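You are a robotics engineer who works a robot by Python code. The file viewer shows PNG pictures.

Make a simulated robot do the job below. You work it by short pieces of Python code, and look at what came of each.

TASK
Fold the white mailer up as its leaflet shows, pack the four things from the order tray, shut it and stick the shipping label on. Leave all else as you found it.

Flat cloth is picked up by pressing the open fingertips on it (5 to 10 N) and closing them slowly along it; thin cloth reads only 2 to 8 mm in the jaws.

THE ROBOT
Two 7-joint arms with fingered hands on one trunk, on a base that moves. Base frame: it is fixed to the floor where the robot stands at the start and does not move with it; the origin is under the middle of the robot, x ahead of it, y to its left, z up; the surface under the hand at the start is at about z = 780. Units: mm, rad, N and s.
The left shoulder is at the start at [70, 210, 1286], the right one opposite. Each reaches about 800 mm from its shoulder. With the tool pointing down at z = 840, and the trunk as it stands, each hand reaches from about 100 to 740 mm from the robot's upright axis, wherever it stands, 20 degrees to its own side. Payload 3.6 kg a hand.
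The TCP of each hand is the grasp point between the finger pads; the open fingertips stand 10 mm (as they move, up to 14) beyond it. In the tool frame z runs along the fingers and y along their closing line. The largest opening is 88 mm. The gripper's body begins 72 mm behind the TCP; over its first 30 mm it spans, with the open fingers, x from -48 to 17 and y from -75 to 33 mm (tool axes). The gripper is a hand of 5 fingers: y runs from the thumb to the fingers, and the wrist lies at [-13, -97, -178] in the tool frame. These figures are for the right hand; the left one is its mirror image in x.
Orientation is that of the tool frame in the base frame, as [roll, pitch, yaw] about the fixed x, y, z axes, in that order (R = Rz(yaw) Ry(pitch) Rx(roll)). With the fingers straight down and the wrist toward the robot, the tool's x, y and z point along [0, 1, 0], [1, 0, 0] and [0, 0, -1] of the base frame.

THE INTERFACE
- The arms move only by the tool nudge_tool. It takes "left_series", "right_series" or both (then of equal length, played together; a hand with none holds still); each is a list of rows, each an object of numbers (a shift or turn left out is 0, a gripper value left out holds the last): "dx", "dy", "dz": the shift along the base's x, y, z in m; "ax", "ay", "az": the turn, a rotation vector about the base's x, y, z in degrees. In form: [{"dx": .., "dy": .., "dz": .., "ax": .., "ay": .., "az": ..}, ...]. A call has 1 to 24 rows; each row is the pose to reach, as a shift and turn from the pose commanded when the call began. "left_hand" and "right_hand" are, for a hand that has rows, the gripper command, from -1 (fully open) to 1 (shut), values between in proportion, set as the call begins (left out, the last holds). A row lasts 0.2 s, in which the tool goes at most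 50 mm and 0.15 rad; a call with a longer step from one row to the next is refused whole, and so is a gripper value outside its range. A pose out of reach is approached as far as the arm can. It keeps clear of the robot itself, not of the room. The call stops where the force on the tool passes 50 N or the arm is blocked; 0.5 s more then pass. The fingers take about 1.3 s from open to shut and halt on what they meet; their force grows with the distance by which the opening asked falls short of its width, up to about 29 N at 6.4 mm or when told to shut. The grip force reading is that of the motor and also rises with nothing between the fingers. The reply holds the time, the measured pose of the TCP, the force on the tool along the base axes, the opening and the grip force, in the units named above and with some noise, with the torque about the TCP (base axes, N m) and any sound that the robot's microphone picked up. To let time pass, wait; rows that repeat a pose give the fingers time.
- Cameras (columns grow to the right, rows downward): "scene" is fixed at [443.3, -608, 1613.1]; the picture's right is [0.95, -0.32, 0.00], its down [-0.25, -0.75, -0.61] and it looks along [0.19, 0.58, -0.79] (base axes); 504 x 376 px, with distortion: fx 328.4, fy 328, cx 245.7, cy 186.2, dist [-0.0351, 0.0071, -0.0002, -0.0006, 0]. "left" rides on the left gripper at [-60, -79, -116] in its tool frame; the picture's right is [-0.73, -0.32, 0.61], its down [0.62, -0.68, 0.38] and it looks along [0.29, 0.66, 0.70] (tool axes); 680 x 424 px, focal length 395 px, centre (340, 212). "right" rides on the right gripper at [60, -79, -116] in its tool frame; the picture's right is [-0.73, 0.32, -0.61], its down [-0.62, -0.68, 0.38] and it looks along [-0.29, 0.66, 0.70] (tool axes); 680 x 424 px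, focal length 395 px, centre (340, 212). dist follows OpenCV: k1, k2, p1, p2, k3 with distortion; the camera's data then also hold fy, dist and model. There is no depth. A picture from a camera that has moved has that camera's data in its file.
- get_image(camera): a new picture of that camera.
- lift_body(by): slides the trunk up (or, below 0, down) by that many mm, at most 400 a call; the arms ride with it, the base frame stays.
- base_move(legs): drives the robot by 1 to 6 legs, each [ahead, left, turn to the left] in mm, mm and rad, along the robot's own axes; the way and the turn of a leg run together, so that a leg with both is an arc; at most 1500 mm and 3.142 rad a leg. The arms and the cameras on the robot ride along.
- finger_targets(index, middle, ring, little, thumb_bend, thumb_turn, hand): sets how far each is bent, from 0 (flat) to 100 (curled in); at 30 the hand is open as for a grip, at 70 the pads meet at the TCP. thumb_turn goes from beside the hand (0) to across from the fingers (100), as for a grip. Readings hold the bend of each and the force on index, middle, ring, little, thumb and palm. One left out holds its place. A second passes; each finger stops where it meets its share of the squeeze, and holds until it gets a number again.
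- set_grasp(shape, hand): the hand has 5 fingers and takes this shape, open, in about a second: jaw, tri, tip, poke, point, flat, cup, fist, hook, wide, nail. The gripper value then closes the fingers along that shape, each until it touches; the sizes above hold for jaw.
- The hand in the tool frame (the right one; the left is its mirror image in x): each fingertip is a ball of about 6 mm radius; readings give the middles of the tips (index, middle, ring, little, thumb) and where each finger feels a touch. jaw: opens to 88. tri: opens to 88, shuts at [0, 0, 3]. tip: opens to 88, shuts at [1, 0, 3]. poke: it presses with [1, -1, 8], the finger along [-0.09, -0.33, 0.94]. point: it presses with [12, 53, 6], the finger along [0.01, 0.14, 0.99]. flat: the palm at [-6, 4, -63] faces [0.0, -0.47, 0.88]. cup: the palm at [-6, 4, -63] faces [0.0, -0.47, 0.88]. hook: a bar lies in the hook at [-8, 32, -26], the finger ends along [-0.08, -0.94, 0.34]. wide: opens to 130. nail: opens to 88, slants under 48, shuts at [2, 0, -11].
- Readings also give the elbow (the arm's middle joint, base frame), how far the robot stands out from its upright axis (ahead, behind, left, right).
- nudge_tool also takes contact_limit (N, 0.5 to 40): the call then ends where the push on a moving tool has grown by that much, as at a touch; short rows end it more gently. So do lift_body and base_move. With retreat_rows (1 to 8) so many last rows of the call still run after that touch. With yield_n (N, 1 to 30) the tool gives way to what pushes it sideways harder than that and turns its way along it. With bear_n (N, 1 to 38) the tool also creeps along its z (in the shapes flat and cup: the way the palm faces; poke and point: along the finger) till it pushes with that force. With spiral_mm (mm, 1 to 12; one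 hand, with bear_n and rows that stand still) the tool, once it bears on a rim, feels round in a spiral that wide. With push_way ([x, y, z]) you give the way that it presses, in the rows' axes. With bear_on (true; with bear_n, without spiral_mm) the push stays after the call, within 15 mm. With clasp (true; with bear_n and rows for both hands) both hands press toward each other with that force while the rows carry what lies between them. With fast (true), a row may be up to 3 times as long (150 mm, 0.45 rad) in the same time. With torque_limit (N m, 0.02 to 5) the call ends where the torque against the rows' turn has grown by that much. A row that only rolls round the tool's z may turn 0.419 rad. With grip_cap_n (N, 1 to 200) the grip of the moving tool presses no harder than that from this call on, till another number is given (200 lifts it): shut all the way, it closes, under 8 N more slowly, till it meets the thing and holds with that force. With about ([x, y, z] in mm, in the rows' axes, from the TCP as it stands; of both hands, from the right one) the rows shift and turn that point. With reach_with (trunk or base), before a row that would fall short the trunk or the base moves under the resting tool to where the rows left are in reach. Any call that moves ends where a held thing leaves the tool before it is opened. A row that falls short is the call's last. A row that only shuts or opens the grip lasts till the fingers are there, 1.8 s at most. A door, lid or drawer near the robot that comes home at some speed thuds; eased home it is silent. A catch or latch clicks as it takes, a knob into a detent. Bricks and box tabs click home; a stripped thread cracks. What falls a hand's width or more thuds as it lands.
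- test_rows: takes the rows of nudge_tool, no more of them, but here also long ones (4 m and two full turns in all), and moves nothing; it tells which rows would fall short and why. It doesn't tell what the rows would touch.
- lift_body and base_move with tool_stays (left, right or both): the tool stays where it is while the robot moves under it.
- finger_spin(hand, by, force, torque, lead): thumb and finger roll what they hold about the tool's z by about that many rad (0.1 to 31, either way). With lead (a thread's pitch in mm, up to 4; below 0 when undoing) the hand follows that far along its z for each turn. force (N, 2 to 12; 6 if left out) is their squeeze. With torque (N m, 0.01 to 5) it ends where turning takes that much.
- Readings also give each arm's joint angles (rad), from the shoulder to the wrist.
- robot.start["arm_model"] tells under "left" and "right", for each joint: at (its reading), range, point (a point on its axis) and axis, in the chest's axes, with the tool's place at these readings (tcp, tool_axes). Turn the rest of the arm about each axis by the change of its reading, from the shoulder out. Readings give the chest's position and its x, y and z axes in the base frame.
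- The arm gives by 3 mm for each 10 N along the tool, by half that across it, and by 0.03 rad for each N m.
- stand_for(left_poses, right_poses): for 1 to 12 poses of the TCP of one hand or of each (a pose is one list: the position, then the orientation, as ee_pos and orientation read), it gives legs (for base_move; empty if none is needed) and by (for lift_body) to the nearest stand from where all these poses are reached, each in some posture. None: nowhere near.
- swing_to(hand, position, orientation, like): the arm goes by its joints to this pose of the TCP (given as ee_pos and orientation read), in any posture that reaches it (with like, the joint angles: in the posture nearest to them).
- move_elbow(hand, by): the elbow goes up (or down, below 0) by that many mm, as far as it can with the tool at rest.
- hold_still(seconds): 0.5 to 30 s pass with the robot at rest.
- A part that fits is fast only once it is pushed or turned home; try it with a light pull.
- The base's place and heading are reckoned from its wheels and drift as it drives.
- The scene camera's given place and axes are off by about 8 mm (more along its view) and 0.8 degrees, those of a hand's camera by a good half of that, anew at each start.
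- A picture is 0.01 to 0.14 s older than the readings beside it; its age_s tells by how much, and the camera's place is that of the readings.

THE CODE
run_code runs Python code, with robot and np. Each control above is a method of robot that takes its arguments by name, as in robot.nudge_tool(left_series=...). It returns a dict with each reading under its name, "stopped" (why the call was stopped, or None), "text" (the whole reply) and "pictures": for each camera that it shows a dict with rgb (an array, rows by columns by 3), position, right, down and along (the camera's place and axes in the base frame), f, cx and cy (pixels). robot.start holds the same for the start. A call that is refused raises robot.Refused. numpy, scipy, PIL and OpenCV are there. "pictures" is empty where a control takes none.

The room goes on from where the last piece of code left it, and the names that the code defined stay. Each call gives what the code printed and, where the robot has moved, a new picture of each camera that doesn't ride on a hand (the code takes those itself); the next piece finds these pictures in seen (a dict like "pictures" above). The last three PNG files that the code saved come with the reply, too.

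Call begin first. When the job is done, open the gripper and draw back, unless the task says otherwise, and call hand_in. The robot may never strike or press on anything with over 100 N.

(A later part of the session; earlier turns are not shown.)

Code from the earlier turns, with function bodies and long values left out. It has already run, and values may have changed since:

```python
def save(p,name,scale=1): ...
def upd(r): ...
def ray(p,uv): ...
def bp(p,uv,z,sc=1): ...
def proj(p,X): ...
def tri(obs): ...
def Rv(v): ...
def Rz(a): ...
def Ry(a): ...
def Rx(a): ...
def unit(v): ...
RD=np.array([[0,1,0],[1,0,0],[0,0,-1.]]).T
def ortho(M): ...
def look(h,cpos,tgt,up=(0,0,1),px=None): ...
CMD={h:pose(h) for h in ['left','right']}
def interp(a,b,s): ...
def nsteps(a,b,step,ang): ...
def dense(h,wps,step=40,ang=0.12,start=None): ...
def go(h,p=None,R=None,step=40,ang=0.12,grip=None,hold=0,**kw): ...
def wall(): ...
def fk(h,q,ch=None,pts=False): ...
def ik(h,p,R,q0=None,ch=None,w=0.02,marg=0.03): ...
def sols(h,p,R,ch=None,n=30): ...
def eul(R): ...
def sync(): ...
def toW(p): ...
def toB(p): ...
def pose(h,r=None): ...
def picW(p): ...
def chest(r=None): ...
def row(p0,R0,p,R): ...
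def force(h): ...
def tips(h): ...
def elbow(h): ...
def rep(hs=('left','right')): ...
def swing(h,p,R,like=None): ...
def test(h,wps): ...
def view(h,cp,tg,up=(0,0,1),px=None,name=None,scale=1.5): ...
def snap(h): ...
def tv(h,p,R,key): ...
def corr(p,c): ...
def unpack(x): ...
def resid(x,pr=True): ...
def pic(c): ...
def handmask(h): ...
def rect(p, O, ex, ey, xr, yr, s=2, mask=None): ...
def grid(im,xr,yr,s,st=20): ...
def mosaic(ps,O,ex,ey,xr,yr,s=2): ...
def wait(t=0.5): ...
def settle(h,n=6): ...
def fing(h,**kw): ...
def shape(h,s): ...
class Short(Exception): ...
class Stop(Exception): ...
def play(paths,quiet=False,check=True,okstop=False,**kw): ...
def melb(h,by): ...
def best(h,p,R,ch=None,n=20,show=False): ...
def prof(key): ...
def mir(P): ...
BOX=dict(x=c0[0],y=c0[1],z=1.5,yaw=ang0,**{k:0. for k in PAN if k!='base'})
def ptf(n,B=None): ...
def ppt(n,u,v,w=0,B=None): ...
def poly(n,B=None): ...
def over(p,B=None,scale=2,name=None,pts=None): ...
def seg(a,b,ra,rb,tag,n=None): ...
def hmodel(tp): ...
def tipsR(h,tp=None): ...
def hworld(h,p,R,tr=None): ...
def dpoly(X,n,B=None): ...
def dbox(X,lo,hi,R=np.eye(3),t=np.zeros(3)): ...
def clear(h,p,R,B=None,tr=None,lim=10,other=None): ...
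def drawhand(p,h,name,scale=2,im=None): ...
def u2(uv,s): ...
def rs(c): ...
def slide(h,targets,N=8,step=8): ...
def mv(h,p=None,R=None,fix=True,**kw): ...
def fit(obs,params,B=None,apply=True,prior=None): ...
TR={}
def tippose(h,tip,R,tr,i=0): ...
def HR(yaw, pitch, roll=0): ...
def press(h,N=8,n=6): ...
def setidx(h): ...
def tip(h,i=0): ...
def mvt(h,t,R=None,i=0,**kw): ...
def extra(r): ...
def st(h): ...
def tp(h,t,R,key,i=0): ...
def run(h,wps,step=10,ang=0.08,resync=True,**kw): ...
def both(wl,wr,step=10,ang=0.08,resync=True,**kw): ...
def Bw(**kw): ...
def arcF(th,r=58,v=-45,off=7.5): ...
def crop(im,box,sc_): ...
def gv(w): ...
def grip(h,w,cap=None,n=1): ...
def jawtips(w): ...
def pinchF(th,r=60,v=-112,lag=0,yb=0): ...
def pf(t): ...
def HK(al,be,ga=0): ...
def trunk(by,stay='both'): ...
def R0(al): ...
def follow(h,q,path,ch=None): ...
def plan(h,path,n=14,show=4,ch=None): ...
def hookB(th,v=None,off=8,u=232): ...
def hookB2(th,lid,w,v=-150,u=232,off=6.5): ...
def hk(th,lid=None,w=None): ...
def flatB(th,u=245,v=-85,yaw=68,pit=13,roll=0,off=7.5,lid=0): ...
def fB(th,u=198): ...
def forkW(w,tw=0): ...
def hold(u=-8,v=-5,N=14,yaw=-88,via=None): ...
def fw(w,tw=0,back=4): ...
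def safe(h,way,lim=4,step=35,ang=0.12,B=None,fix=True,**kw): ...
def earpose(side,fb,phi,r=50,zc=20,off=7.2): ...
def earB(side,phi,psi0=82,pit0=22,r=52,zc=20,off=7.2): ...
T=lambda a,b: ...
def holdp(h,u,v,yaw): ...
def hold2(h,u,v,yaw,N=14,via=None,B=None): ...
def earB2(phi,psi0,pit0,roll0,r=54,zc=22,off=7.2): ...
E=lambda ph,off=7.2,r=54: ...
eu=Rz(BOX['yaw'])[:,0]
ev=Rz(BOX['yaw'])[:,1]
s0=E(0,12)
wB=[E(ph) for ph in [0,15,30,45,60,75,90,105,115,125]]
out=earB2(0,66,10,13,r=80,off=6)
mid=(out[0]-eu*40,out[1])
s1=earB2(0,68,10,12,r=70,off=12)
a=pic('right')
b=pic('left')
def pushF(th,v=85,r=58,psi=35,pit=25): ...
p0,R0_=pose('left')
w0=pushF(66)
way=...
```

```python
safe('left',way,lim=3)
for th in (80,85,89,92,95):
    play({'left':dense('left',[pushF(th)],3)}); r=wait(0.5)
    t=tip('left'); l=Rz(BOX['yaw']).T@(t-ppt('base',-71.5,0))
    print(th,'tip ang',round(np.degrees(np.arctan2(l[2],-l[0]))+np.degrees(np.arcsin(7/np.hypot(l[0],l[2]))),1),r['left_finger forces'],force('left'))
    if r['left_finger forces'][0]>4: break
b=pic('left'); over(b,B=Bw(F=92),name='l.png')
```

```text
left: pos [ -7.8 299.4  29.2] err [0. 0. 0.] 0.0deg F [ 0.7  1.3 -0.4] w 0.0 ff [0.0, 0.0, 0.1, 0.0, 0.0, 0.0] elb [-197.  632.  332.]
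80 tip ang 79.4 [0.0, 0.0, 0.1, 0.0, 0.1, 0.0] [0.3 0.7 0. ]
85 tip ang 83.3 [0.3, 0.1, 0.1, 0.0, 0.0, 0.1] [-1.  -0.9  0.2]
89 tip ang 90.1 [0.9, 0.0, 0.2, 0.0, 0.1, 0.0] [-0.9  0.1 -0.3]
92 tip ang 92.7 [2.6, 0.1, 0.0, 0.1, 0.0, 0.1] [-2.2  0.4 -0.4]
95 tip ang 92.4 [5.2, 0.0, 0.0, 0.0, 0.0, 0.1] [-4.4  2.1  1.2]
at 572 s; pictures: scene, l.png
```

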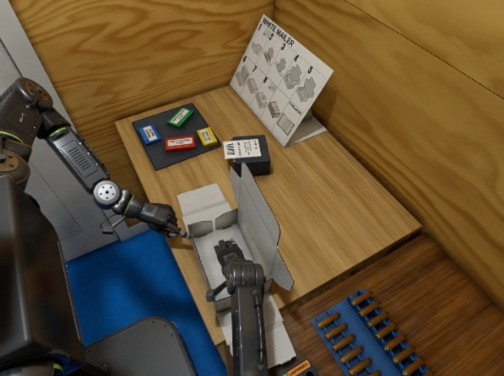

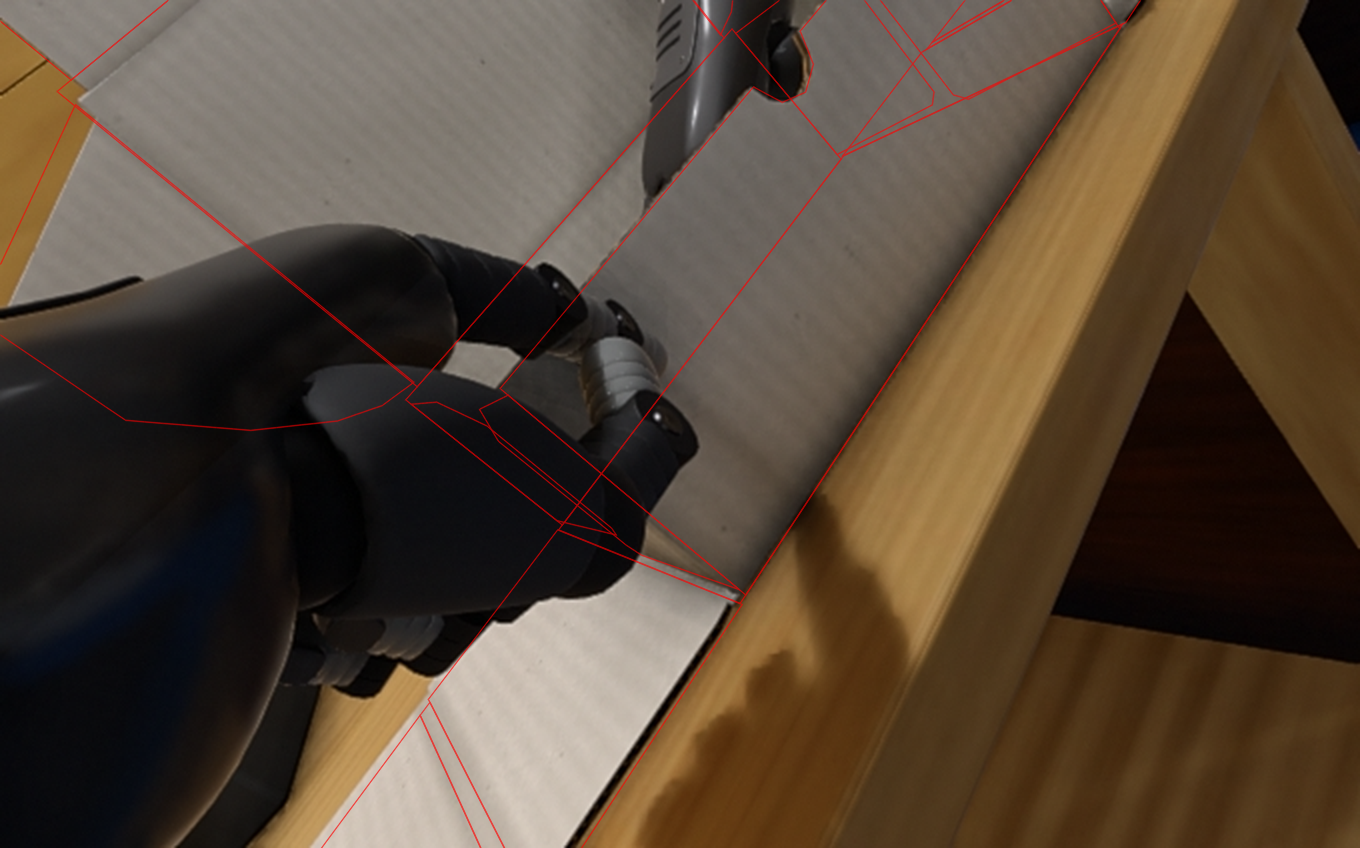

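```python
run('left',[pushF(85),pushF(70)],step=5)
a=pic('left'); over(a,B=Bw(F=88),name='l0.png'); PA=a
p,R=look('left',np.array([10,470,190.]),np.array([140,230,110.]),px=(420,150))
print(p, clear('left',p,R,lim=30)); 
safe('left',[(pose('left')[0]+[-15,25,30],pose('left')[1]),(p,R)])
b=pic('left'); over(b,B=Bw(F=88),name='l.png'); PB=b
c=pic('right'); over(c,B=Bw(F=88),name='r.png'); PC=c
```

```text
left: pos [ -3.2 301.4  30.5] err [ 0.9  1.9 -1.5] 0.3deg F [0.4 0.  0.6] w 80.4 ff [0.0, 0.0, 0.0, 0.1, 0.0, 0.0] elb [-193.  635.  331.]
[ 92.5 375.4 100.8] {}
left: pos [ 93.2 375.6 100.3] err [ 0.7  0.2 -0.5] 0.4deg F [-0.5 -0.9  1.3] w 80.4 ff [0.0, 0.0, 0.0, 0.0, 0.1, 0.1] elb [-184.  631.  341.]
at 577 s; pictures: scene, l0.png, l.png, r.png
```

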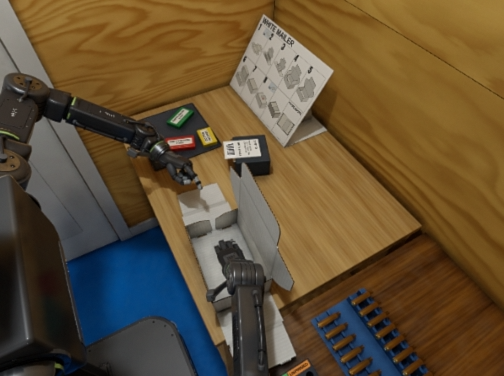

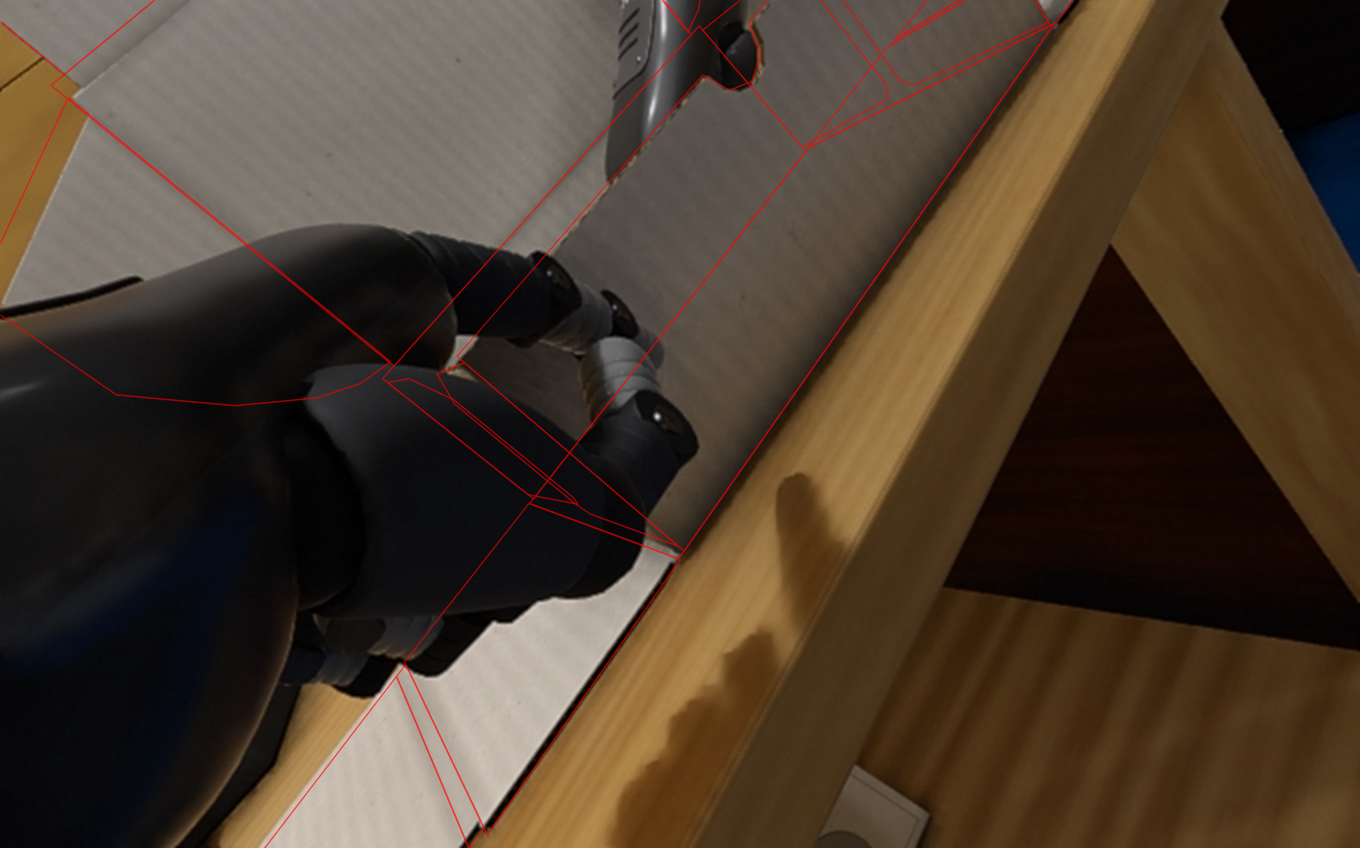

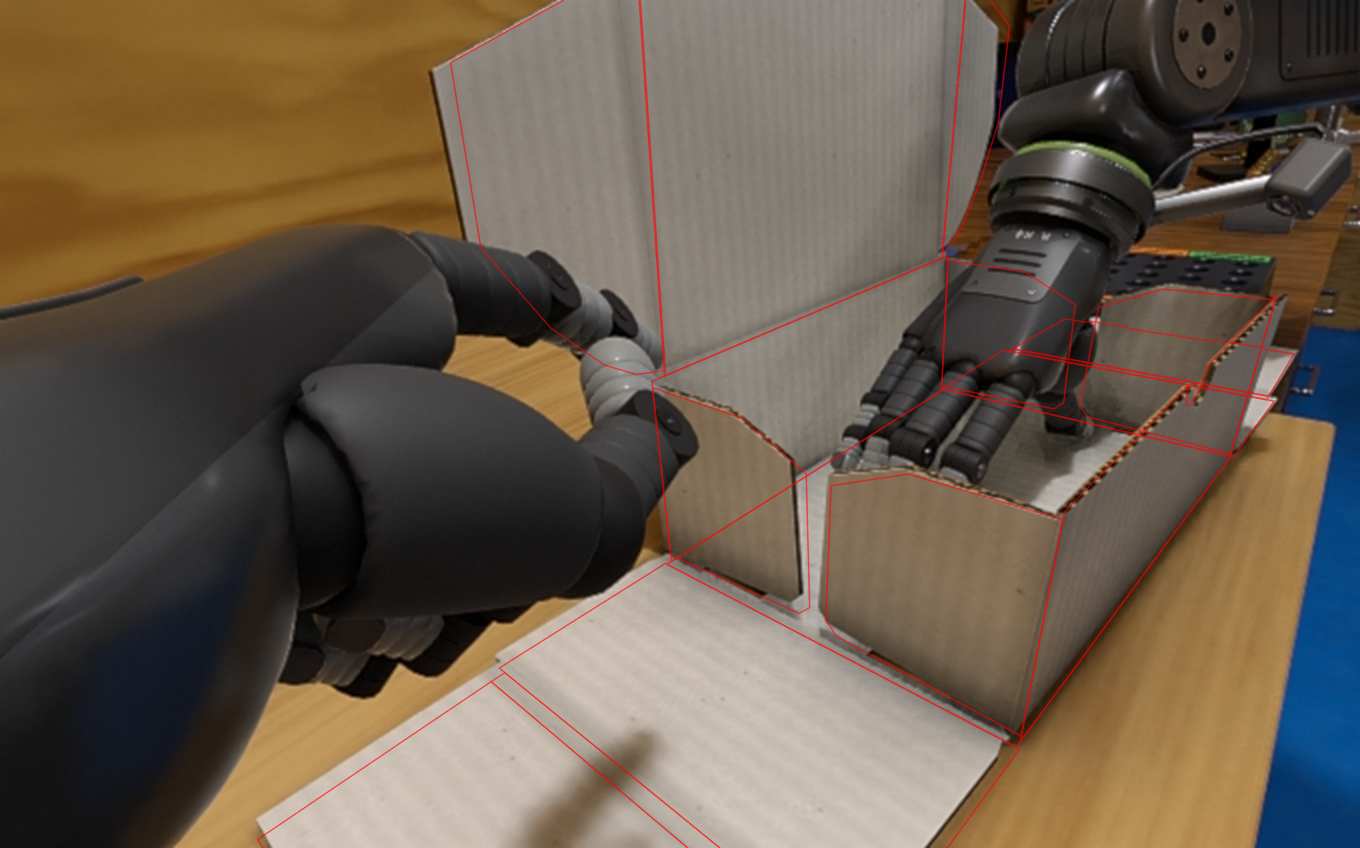

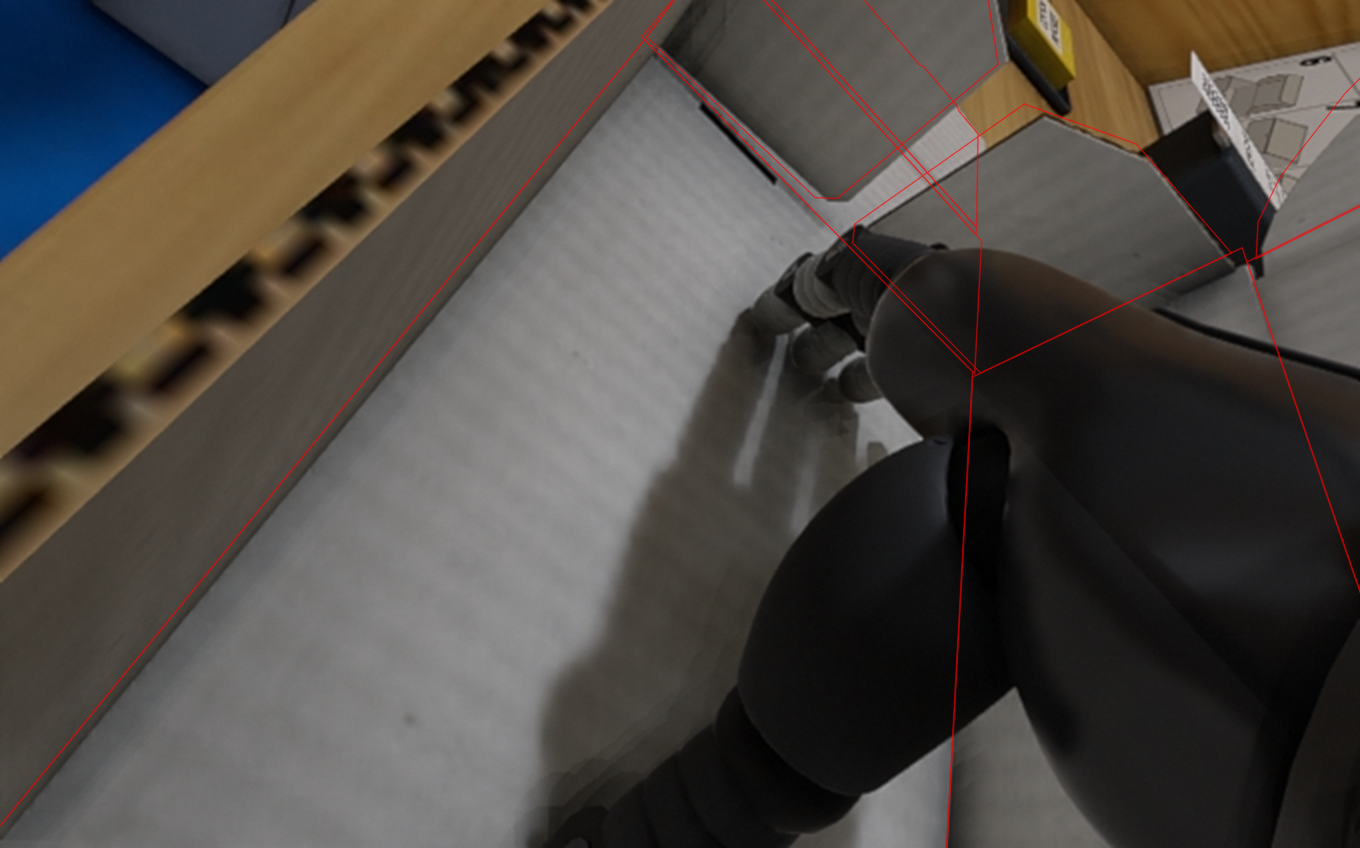

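```python
BOX['F']=88
fit([(PB,2,[('SL',-72.5,112.5,(1005,745)),('SL',72.5,192,(497,660)),('IL',66,274,(258,821)),('F',-149,110,(1063,516)),('F',-149,-110,(1283,296)),('F',-71.5,-110,(1232,456)),('wL',259.5,171,(432,70)),('B',150,110,(655,383)),('eFL',-130.8,177.5,(830,474)),('eBL',131.5,177.5,(794,460)),('eBL',79,177.5,(800,594)),('wR',259.5,-171,(998,28))]),
     (PA,2,[('lid',289.5,103.5,(75,97))]),(PC,2,[('eBL',131.5,177.5,(1043,116)),('eFL',-130.8,177.5,(1006,60)),('B',150,110,(1258,264))])],['x','y','yaw','F','B','lid','wL','wR','eFL','eBL'])
over(PB,name='l.png'); over(pic('scene'),scale=2.5,name='sc.png')
```

```text
{'x': 114.6, 'y': 163.4, 'yaw': -6.9, 'F': 85.8, 'B': 87.2, 'lid': -0.6, 'wL': 1.7, 'wR': -4.3, 'eFL': 90.2, 'eBL': 92.0} res [1.6 1.  0.2 1.8 1.9 1.5 2.5 5.8 1.1 1.1 2.1 0.2 2.7 0.5 1.5 2.6]
at 577 s; pictures: l.png, sc.png
```

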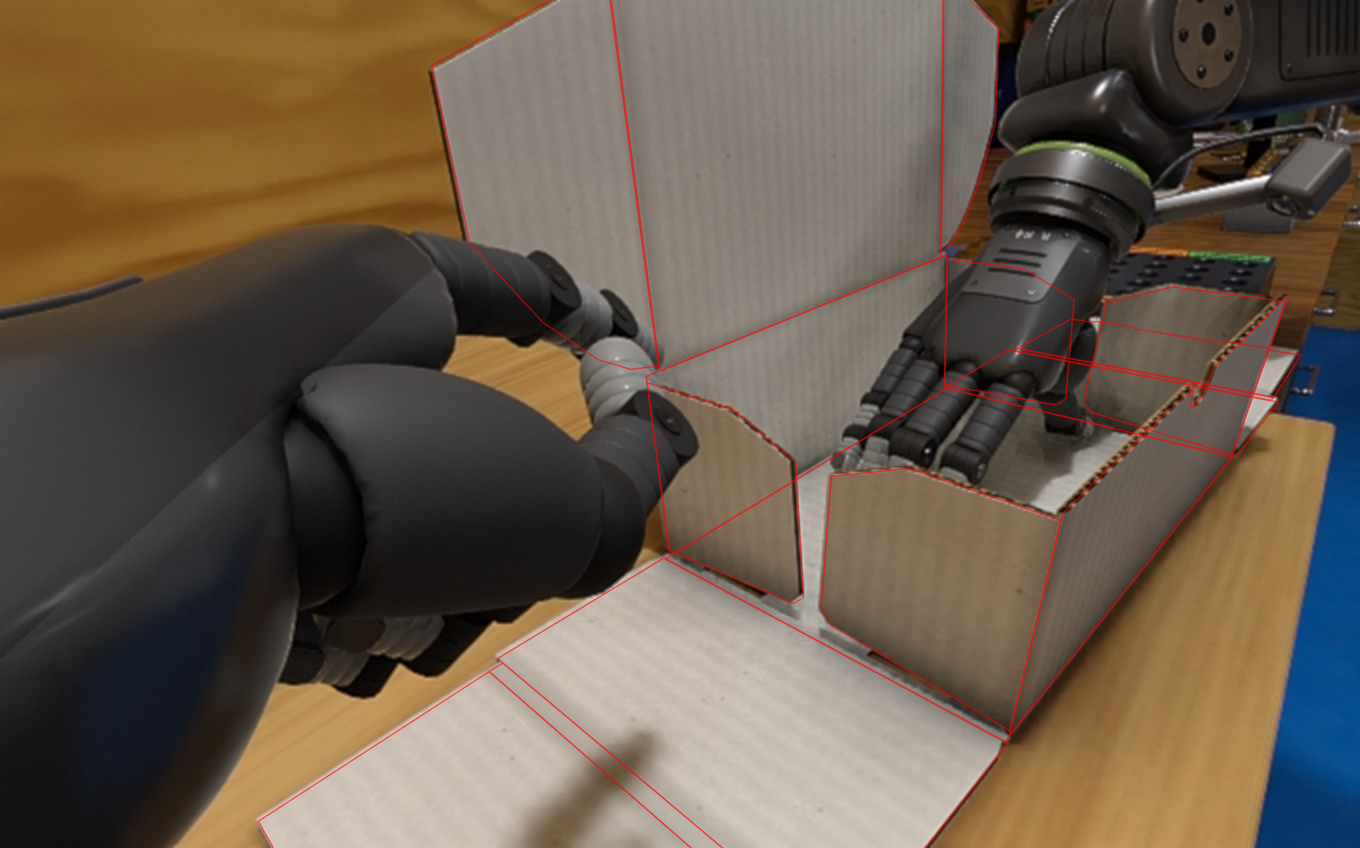

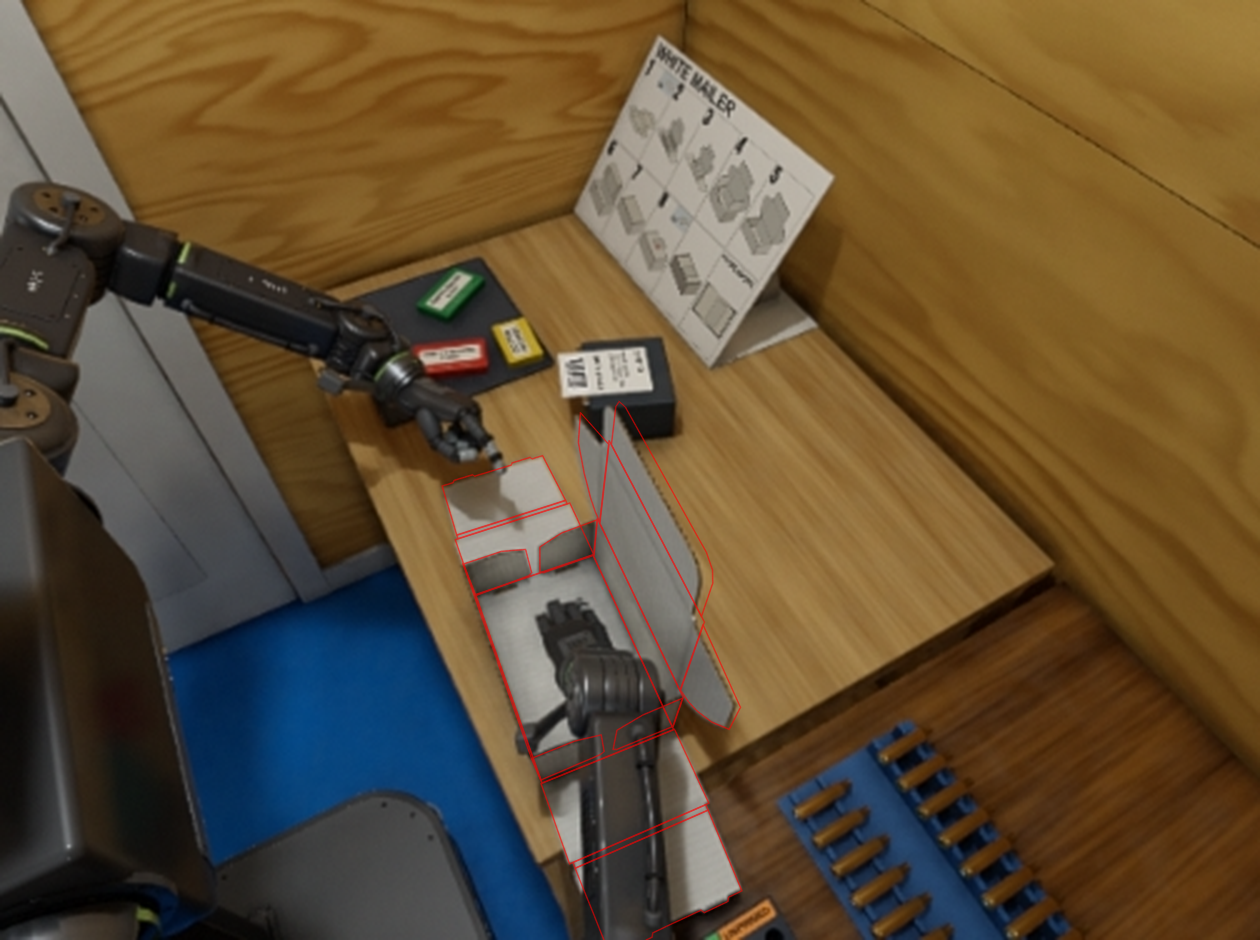

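```python
BOX['tuck']=7
piv=tips('right')[4].copy(); print('pivot',piv, tips('right'))
def turned(a,c=piv):
    q=Rz(a)@(np.array([BOX['x'],BOX['y'],0])-np.r_[c[:2],0])+np.r_[c[:2],0]; return Bw(x=q[0],y=q[1],yaw=BOX['yaw']+a)
for a in (15,17,19):
    b=turned(a); print(a,ppt('IL',-66,274,0,b),ppt('IL',-69,197,0,b),ppt('base',-71.5,112.5,0,b),ppt('IR',66,-274,0,b),ppt('IR',-50,-277,0,b))
def pushB(b,psi,pit,ro,v=98,off=7.2,z=12):
    return tp('left',ppt('B',71.5+z,v,-off,b),Rz(b['yaw'])@Ry(ro)@Rz(-psi)@Ry(-pit)@RD,'point')
for psi,pit,ro in [(80,20,10),(85,20,10),(90,20,5),(80,25,14),(75,20,16),(85,30,8)]:
    print(psi,pit,ro,clear('left',*pushB(BOX,psi,pit,ro,off=12),tr=TR['point'],lim=20))
```

```text
pivot [93.2 75.1  7.4] [[108.7 216.6  10. ]
 [122.1 214.8   8.1]
 [135.7 212.6  10.4]
 [151.3 206.1  30. ]
 [ 93.2  75.1   7.4]]
15 [-13.1 427.8   2. ] [ -5.2 351.2   2. ] [  4.3 267.2   2. ] [195.2 -95.9   2. ] [  80.8 -115.3    2. ]
17 [-25.3 423.9   2. ] [-14.7 347.6   2. ] [ -2.3 264.    2. ] [201.1 -92.3   2. ] [  87.5 -115.7    2. ]
19 [-37.4 419.6   2. ] [-24.2 343.7   2. ] [ -8.8 260.5   2. ] [206.9 -88.4   2. ] [  94.1 -115.7    2. ]
80 20 10 {'base': ('indexT', 10.0), 'B': ('indexT', 5.0), 'eBL': ('index2', 6.4), 'SL': ('indexT', 14.8), 'table': ('indexT', 6.0), 'disp': ('flange', 13.9), 'label': ('wrist', 1.0)}
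85 20 10 {'base': ('indexT', 10.0), 'B': ('indexT', 5.0), 'eBL': ('index2', 7.2), 'SL': ('thumb2', 14.5), 'table': ('indexT', 6.0), 'disp': ('flange', 2.4), 'label': ('wrist', -3.3)}
90 20 5 {'base': ('indexT', 10.0), 'B': ('indexT', 5.0), 'eBL': ('index2', 6.8), 'SL': ('thumb2', 13.9), 'table': ('indexT', 6.0), 'disp': ('flange', -0.3), 'label': ('wrist', -2.9)}
80 25 14 {'base': ('indexT', 10.0), 'B': ('indexT', 5.0), 'eBL': ('index2', 6.8), 'SL': ('thumb2', 11.7), 'table': ('indexT', 6.0), 'disp': ('flange', 5.0), 'label': ('wrist', -16.3)}
75 20 16 {'base': ('indexT', 10.0), 'B': ('indexT', 5.0), 'eBL': ('index2', 7.2), 'SL': ('indexT', 14.8), 'table': ('indexT', 6.0), 'disp': ('flange', 18.7), 'label': ('wrist', 5.4)}
85 30 8 {'base': ('indexT', 10.0), 'B': ('indexT', 5.0), 'eBL': ('index2', 6.1), 'SL': ('thumb2', 5.1), 'PL': ('thumb1', 13.5), 'IL': ('thumb1', 17.0), 'table': ('indexT', 6.0), 'disp': ('wrist', -4.2), 'label': ('wrist', -35.8)}
at 577 s; pictures: none, as the robot has not moved
```

```python
def pushS(b,off=5,z=7.2,v=172,psi=55,pit=12):
    t=ppt('SL',72.5+off,v,0,b); t[2]=z
    return tp('left',t,Rz(b['yaw'])@Rz(-psi)@Ry(-pit)@RD,'point')
oth=hworld('right',*pose('right'))
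for z in (7.2,25): print(clear('left',*pushS(BOX,11,z),tr=TR['point'],lim=25,other=oth))
eu=Rz(BOX['yaw'])[:,0]; ev=Rz(BOX['yaw'])[:,1]
w=pushS(BOX,11,20); w1=pushS(BOX,-25,30,v=200)
CMD['left']=pose('left')
print([c for c in (clear('left',*q,lim=12) for q in dense('left',[w1,w],8)) if c])
test('left',[w1,w]+[pushS(turned(a)) for a in (0,6,12,18)])
safe('left',[w1,w],lim=5)
r=mv('left',pushS(BOX,11,3)[0],step=2,contact_limit=2,okstop=True); wait(0.5); st('left')
```

```text
{'SL': ('indexT', 5.2), 'PL': ('thumb2', 14.0), 'IL': ('thumb2', 13.5), 'table': ('indexT', -0.2)}
{'SL': ('indexT', 18.5), 'table': ('indexT', 17.6)}
[]
every row is in reach
left: pos [202.4 375.9   9.8] err [-1.6  0.4  0.4] 0.1deg F [-0.1 -0.3  0.2] w 80.4 ff [0.0, 0.1, 0.1, 0.1, 0.0, 0.0] elb [-88. 589. 308.]
  >> stopped in row 9 (left hand): the force on the tool changed by as much as was asked; the commanded pose now lies on the row's line, as far along as the tool got
STOPPED: stopped in row 9 (left hand): the force on the tool changed by as much as was asked; the commanded pose now lies on the row's line, as far along as the tool got
left: pos [205.3 376.4  -6.6] err [0. 0. 0.] 0.0deg F [0.3 0.9 2. ] w 0.1 ff [1.2, 0.0, 0.0, 0.0, 0.0, 0.0] elb [-84. 583. 294.]
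   tips [219.  324.2   5.6] ff [0.9, 0.0, 0.0, 0.0, 0.0, 0.0] touch [[-12.2, 53.5, 5.1], None, None, None, None] mean [0.3 0.4 1.3]
at 584 s; pictures: scene
```

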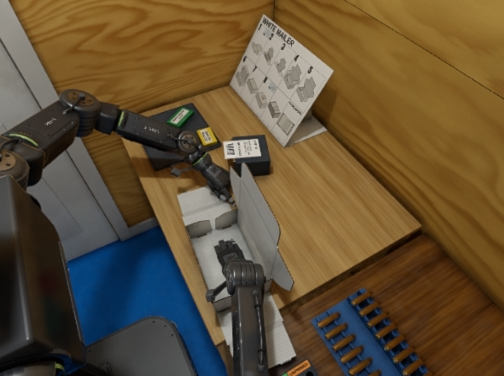

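```python
sync(); pl,Rl=pose('left'); pr,Rr=pose('right')
def about(p,R,c,Q): return Q@(p-c)+c,Q@R
tilt=Rv(eu*1.5)   # lifts the fingers (at +v)
pl1=pl-eu*6.5
def arc(a): return about(pl1,Rl,piv,Rz(a)),about(pr,Rr,piv,Rz(a)@tilt)
W_=[arc(a) for a in (0,2,4,6)]
both([w[0] for w in W_],[w[1] for w in W_],step=6,ang=0.03,resync=False); wait(0.5); st('left'); st('right')
c=pic('right'); over(c,B=turned(6),name='r.png'); b=pic('left'); over(b,B=turned(6),name='l.png')
```

```text
left: pos [166.8 385.   -6.2] err [ 0.2 -1.6  0.4] 0.4deg F [3.2 0.8 3.4] w 0.1 ff [4.2, 0.0, 0.0, 0.1, 0.0, 0.0] elb [-118.  603.  311.]
right: pos [ 97.2 147.6  -4.8] err [ 1.1  0.5 -2.3] 1.2deg F [-1.1  0.1  9.8] w 129.4 ff [0.1, 1.1, 0.1, 0.1, 8.4, 0.0] elb [ -47. -208.  191.]
   tips [185.1 336.3   4.8] ff [4.0, 0.0, 0.1, 0.1, 0.0, 0.0] touch [[-13.0, 50.5, 3.2], None, None, None, None] mean [ 2.6 -0.3  2.6]
   tips [ 94.8 218.2  10.2] ff [0.0, 0.5, 0.1, 0.1, 8.8, 0.1] touch [None, [-7.4, 73.5, -4.7], None, None, [0.6, -70.7, -8.6]] mean [-1.1  0.3  9.4]
at 587 s; pictures: scene, r.png, l.png
```

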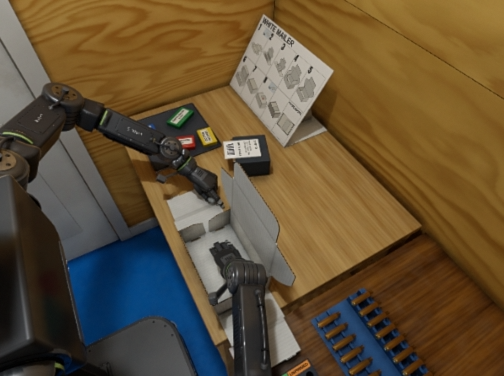

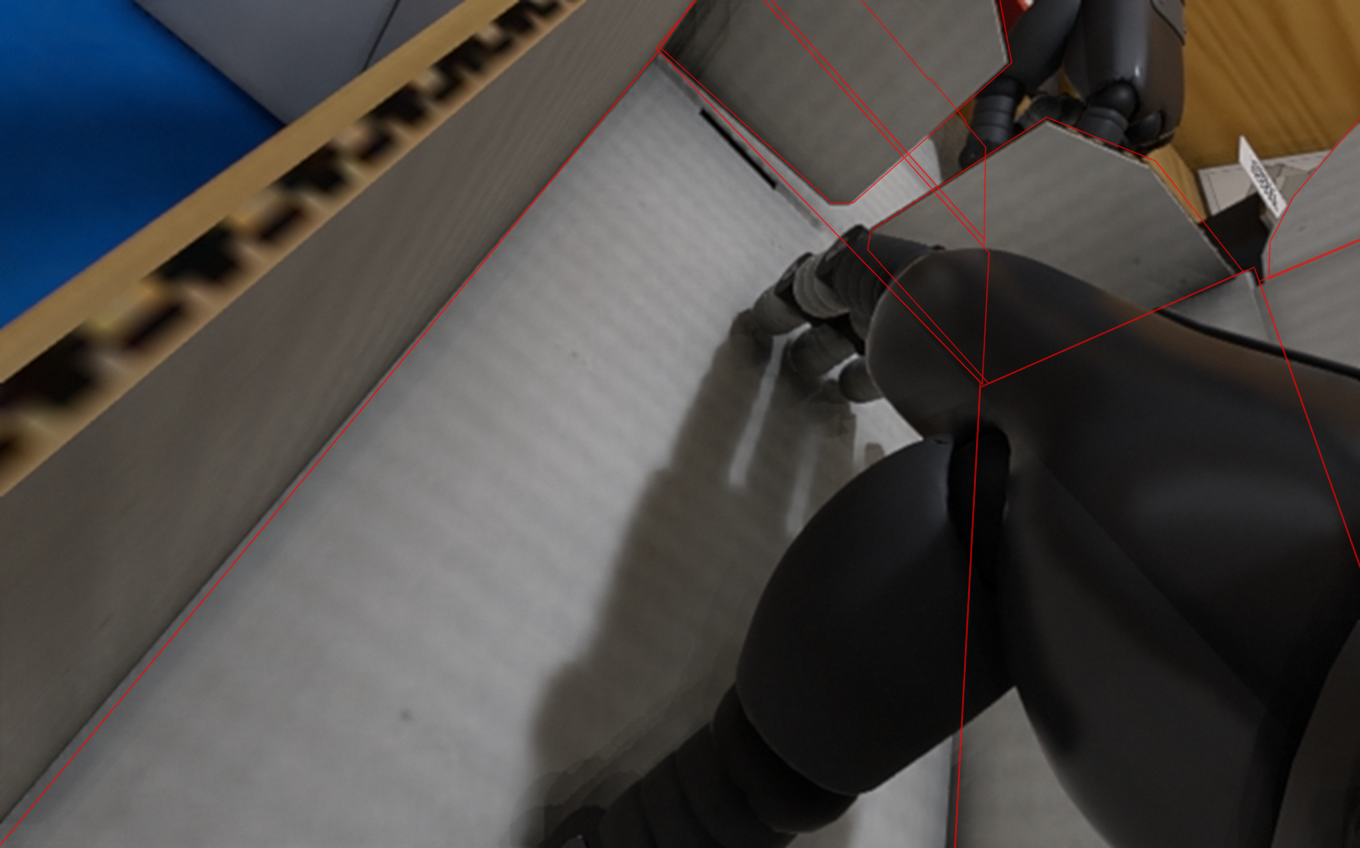

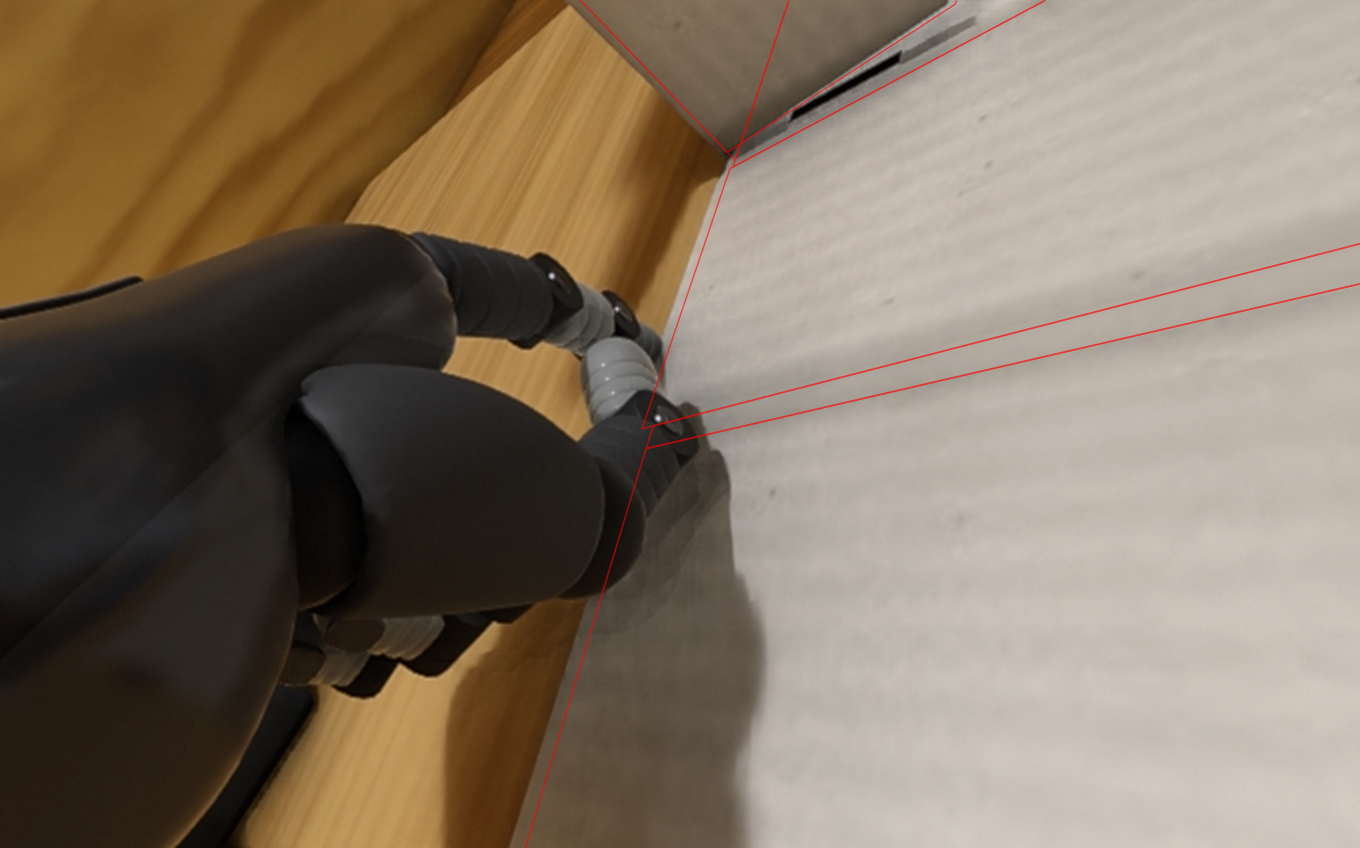

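```python
W_=[arc(a) for a in (8,10,12,14,16,18,19)]
both([w[0] for w in W_],[w[1] for w in W_],step=6,ang=0.03,resync=False); wait(0.5); st('left'); st('right')
B0=dict(BOX); nb=turned(19)
run('right',[about(pr,Rr,piv,Rz(19))],resync=False); press('right',14)
BOX.update(nb); eu=Rz(BOX['yaw'])[:,0]; ev=Rz(BOX['yaw'])[:,1]
p,R=pose('left'); run('left',[(p+eu*5+[0,0,3],R),(p+[0,0,45]+ev*20,R)])
c=pic('right'); over(c,name='r.png'); b=pic('left'); over(b,name='l.png'); over(pic('scene'),scale=2.5,name='sc.png')
```

```text
left: pos [ 96.4 393.4  -6. ] err [ 1.7 -1.8  0.6] 0.2deg F [2.8 0.4 1.9] w 0.1 ff [3.0, 0.0, 0.0, 0.0, 0.0, 0.0] elb [-152.  626.  355.]
right: pos [ 78.3 145.6  -4.7] err [-1.6 -0.3 -2.2] 1.7deg F [-1.3 -0.1  9. ] w 130.1 ff [0.0, 1.1, 0.0, 0.1, 8.2, 0.0] elb [ -37. -203.  196.]
   tips [126.  349.2   5.2] ff [3.5, 0.0, 0.1, 0.0, 0.1, 0.0] touch [[-13.7, 51.3, 3.4], None, None, None, None] mean [1.9 0.3 1.9]
   tips [ 59.7 213.9  10.3] ff [0.1, 0.8, 0.0, 0.0, 9.3, 0.0] touch [None, [-9.5, 74.7, -5.9], None, None, [-0.1, -70.8, -9.0]] mean [-0.7 -1.   9.8]
right: pos [ 78.6 145.5  -4.8] err [-1.3 -0.1 -0.4] 0.5deg F [-1.7 -3.6 13.5] w 130.0 ff [0.0, 6.5, 0.1, 0.0, 7.5, 0.1] elb [ -33. -201.  197.]
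right: pos [ 78.2 145.5  -4.5] err [0. 0. 0.] 0.0deg F [-1.7 -3.6 14.2] w 130.1 ff [0.0, 7.8, 0.1, 0.1, 6.7, 0.0] elb [ -38. -202.  195.]
left: pos [ 90.4 412.2  39.1] err [ 0.4 -1.3  0.2] 0.2deg F [ 0.1 -0.   0.4] w 0.1 ff [0.1, 0.0, 0.0, 0.0, 0.1, 0.0] elb [-203.  641.  360.]
at 596 s; pictures: scene, r.png, l.png, sc.png
```

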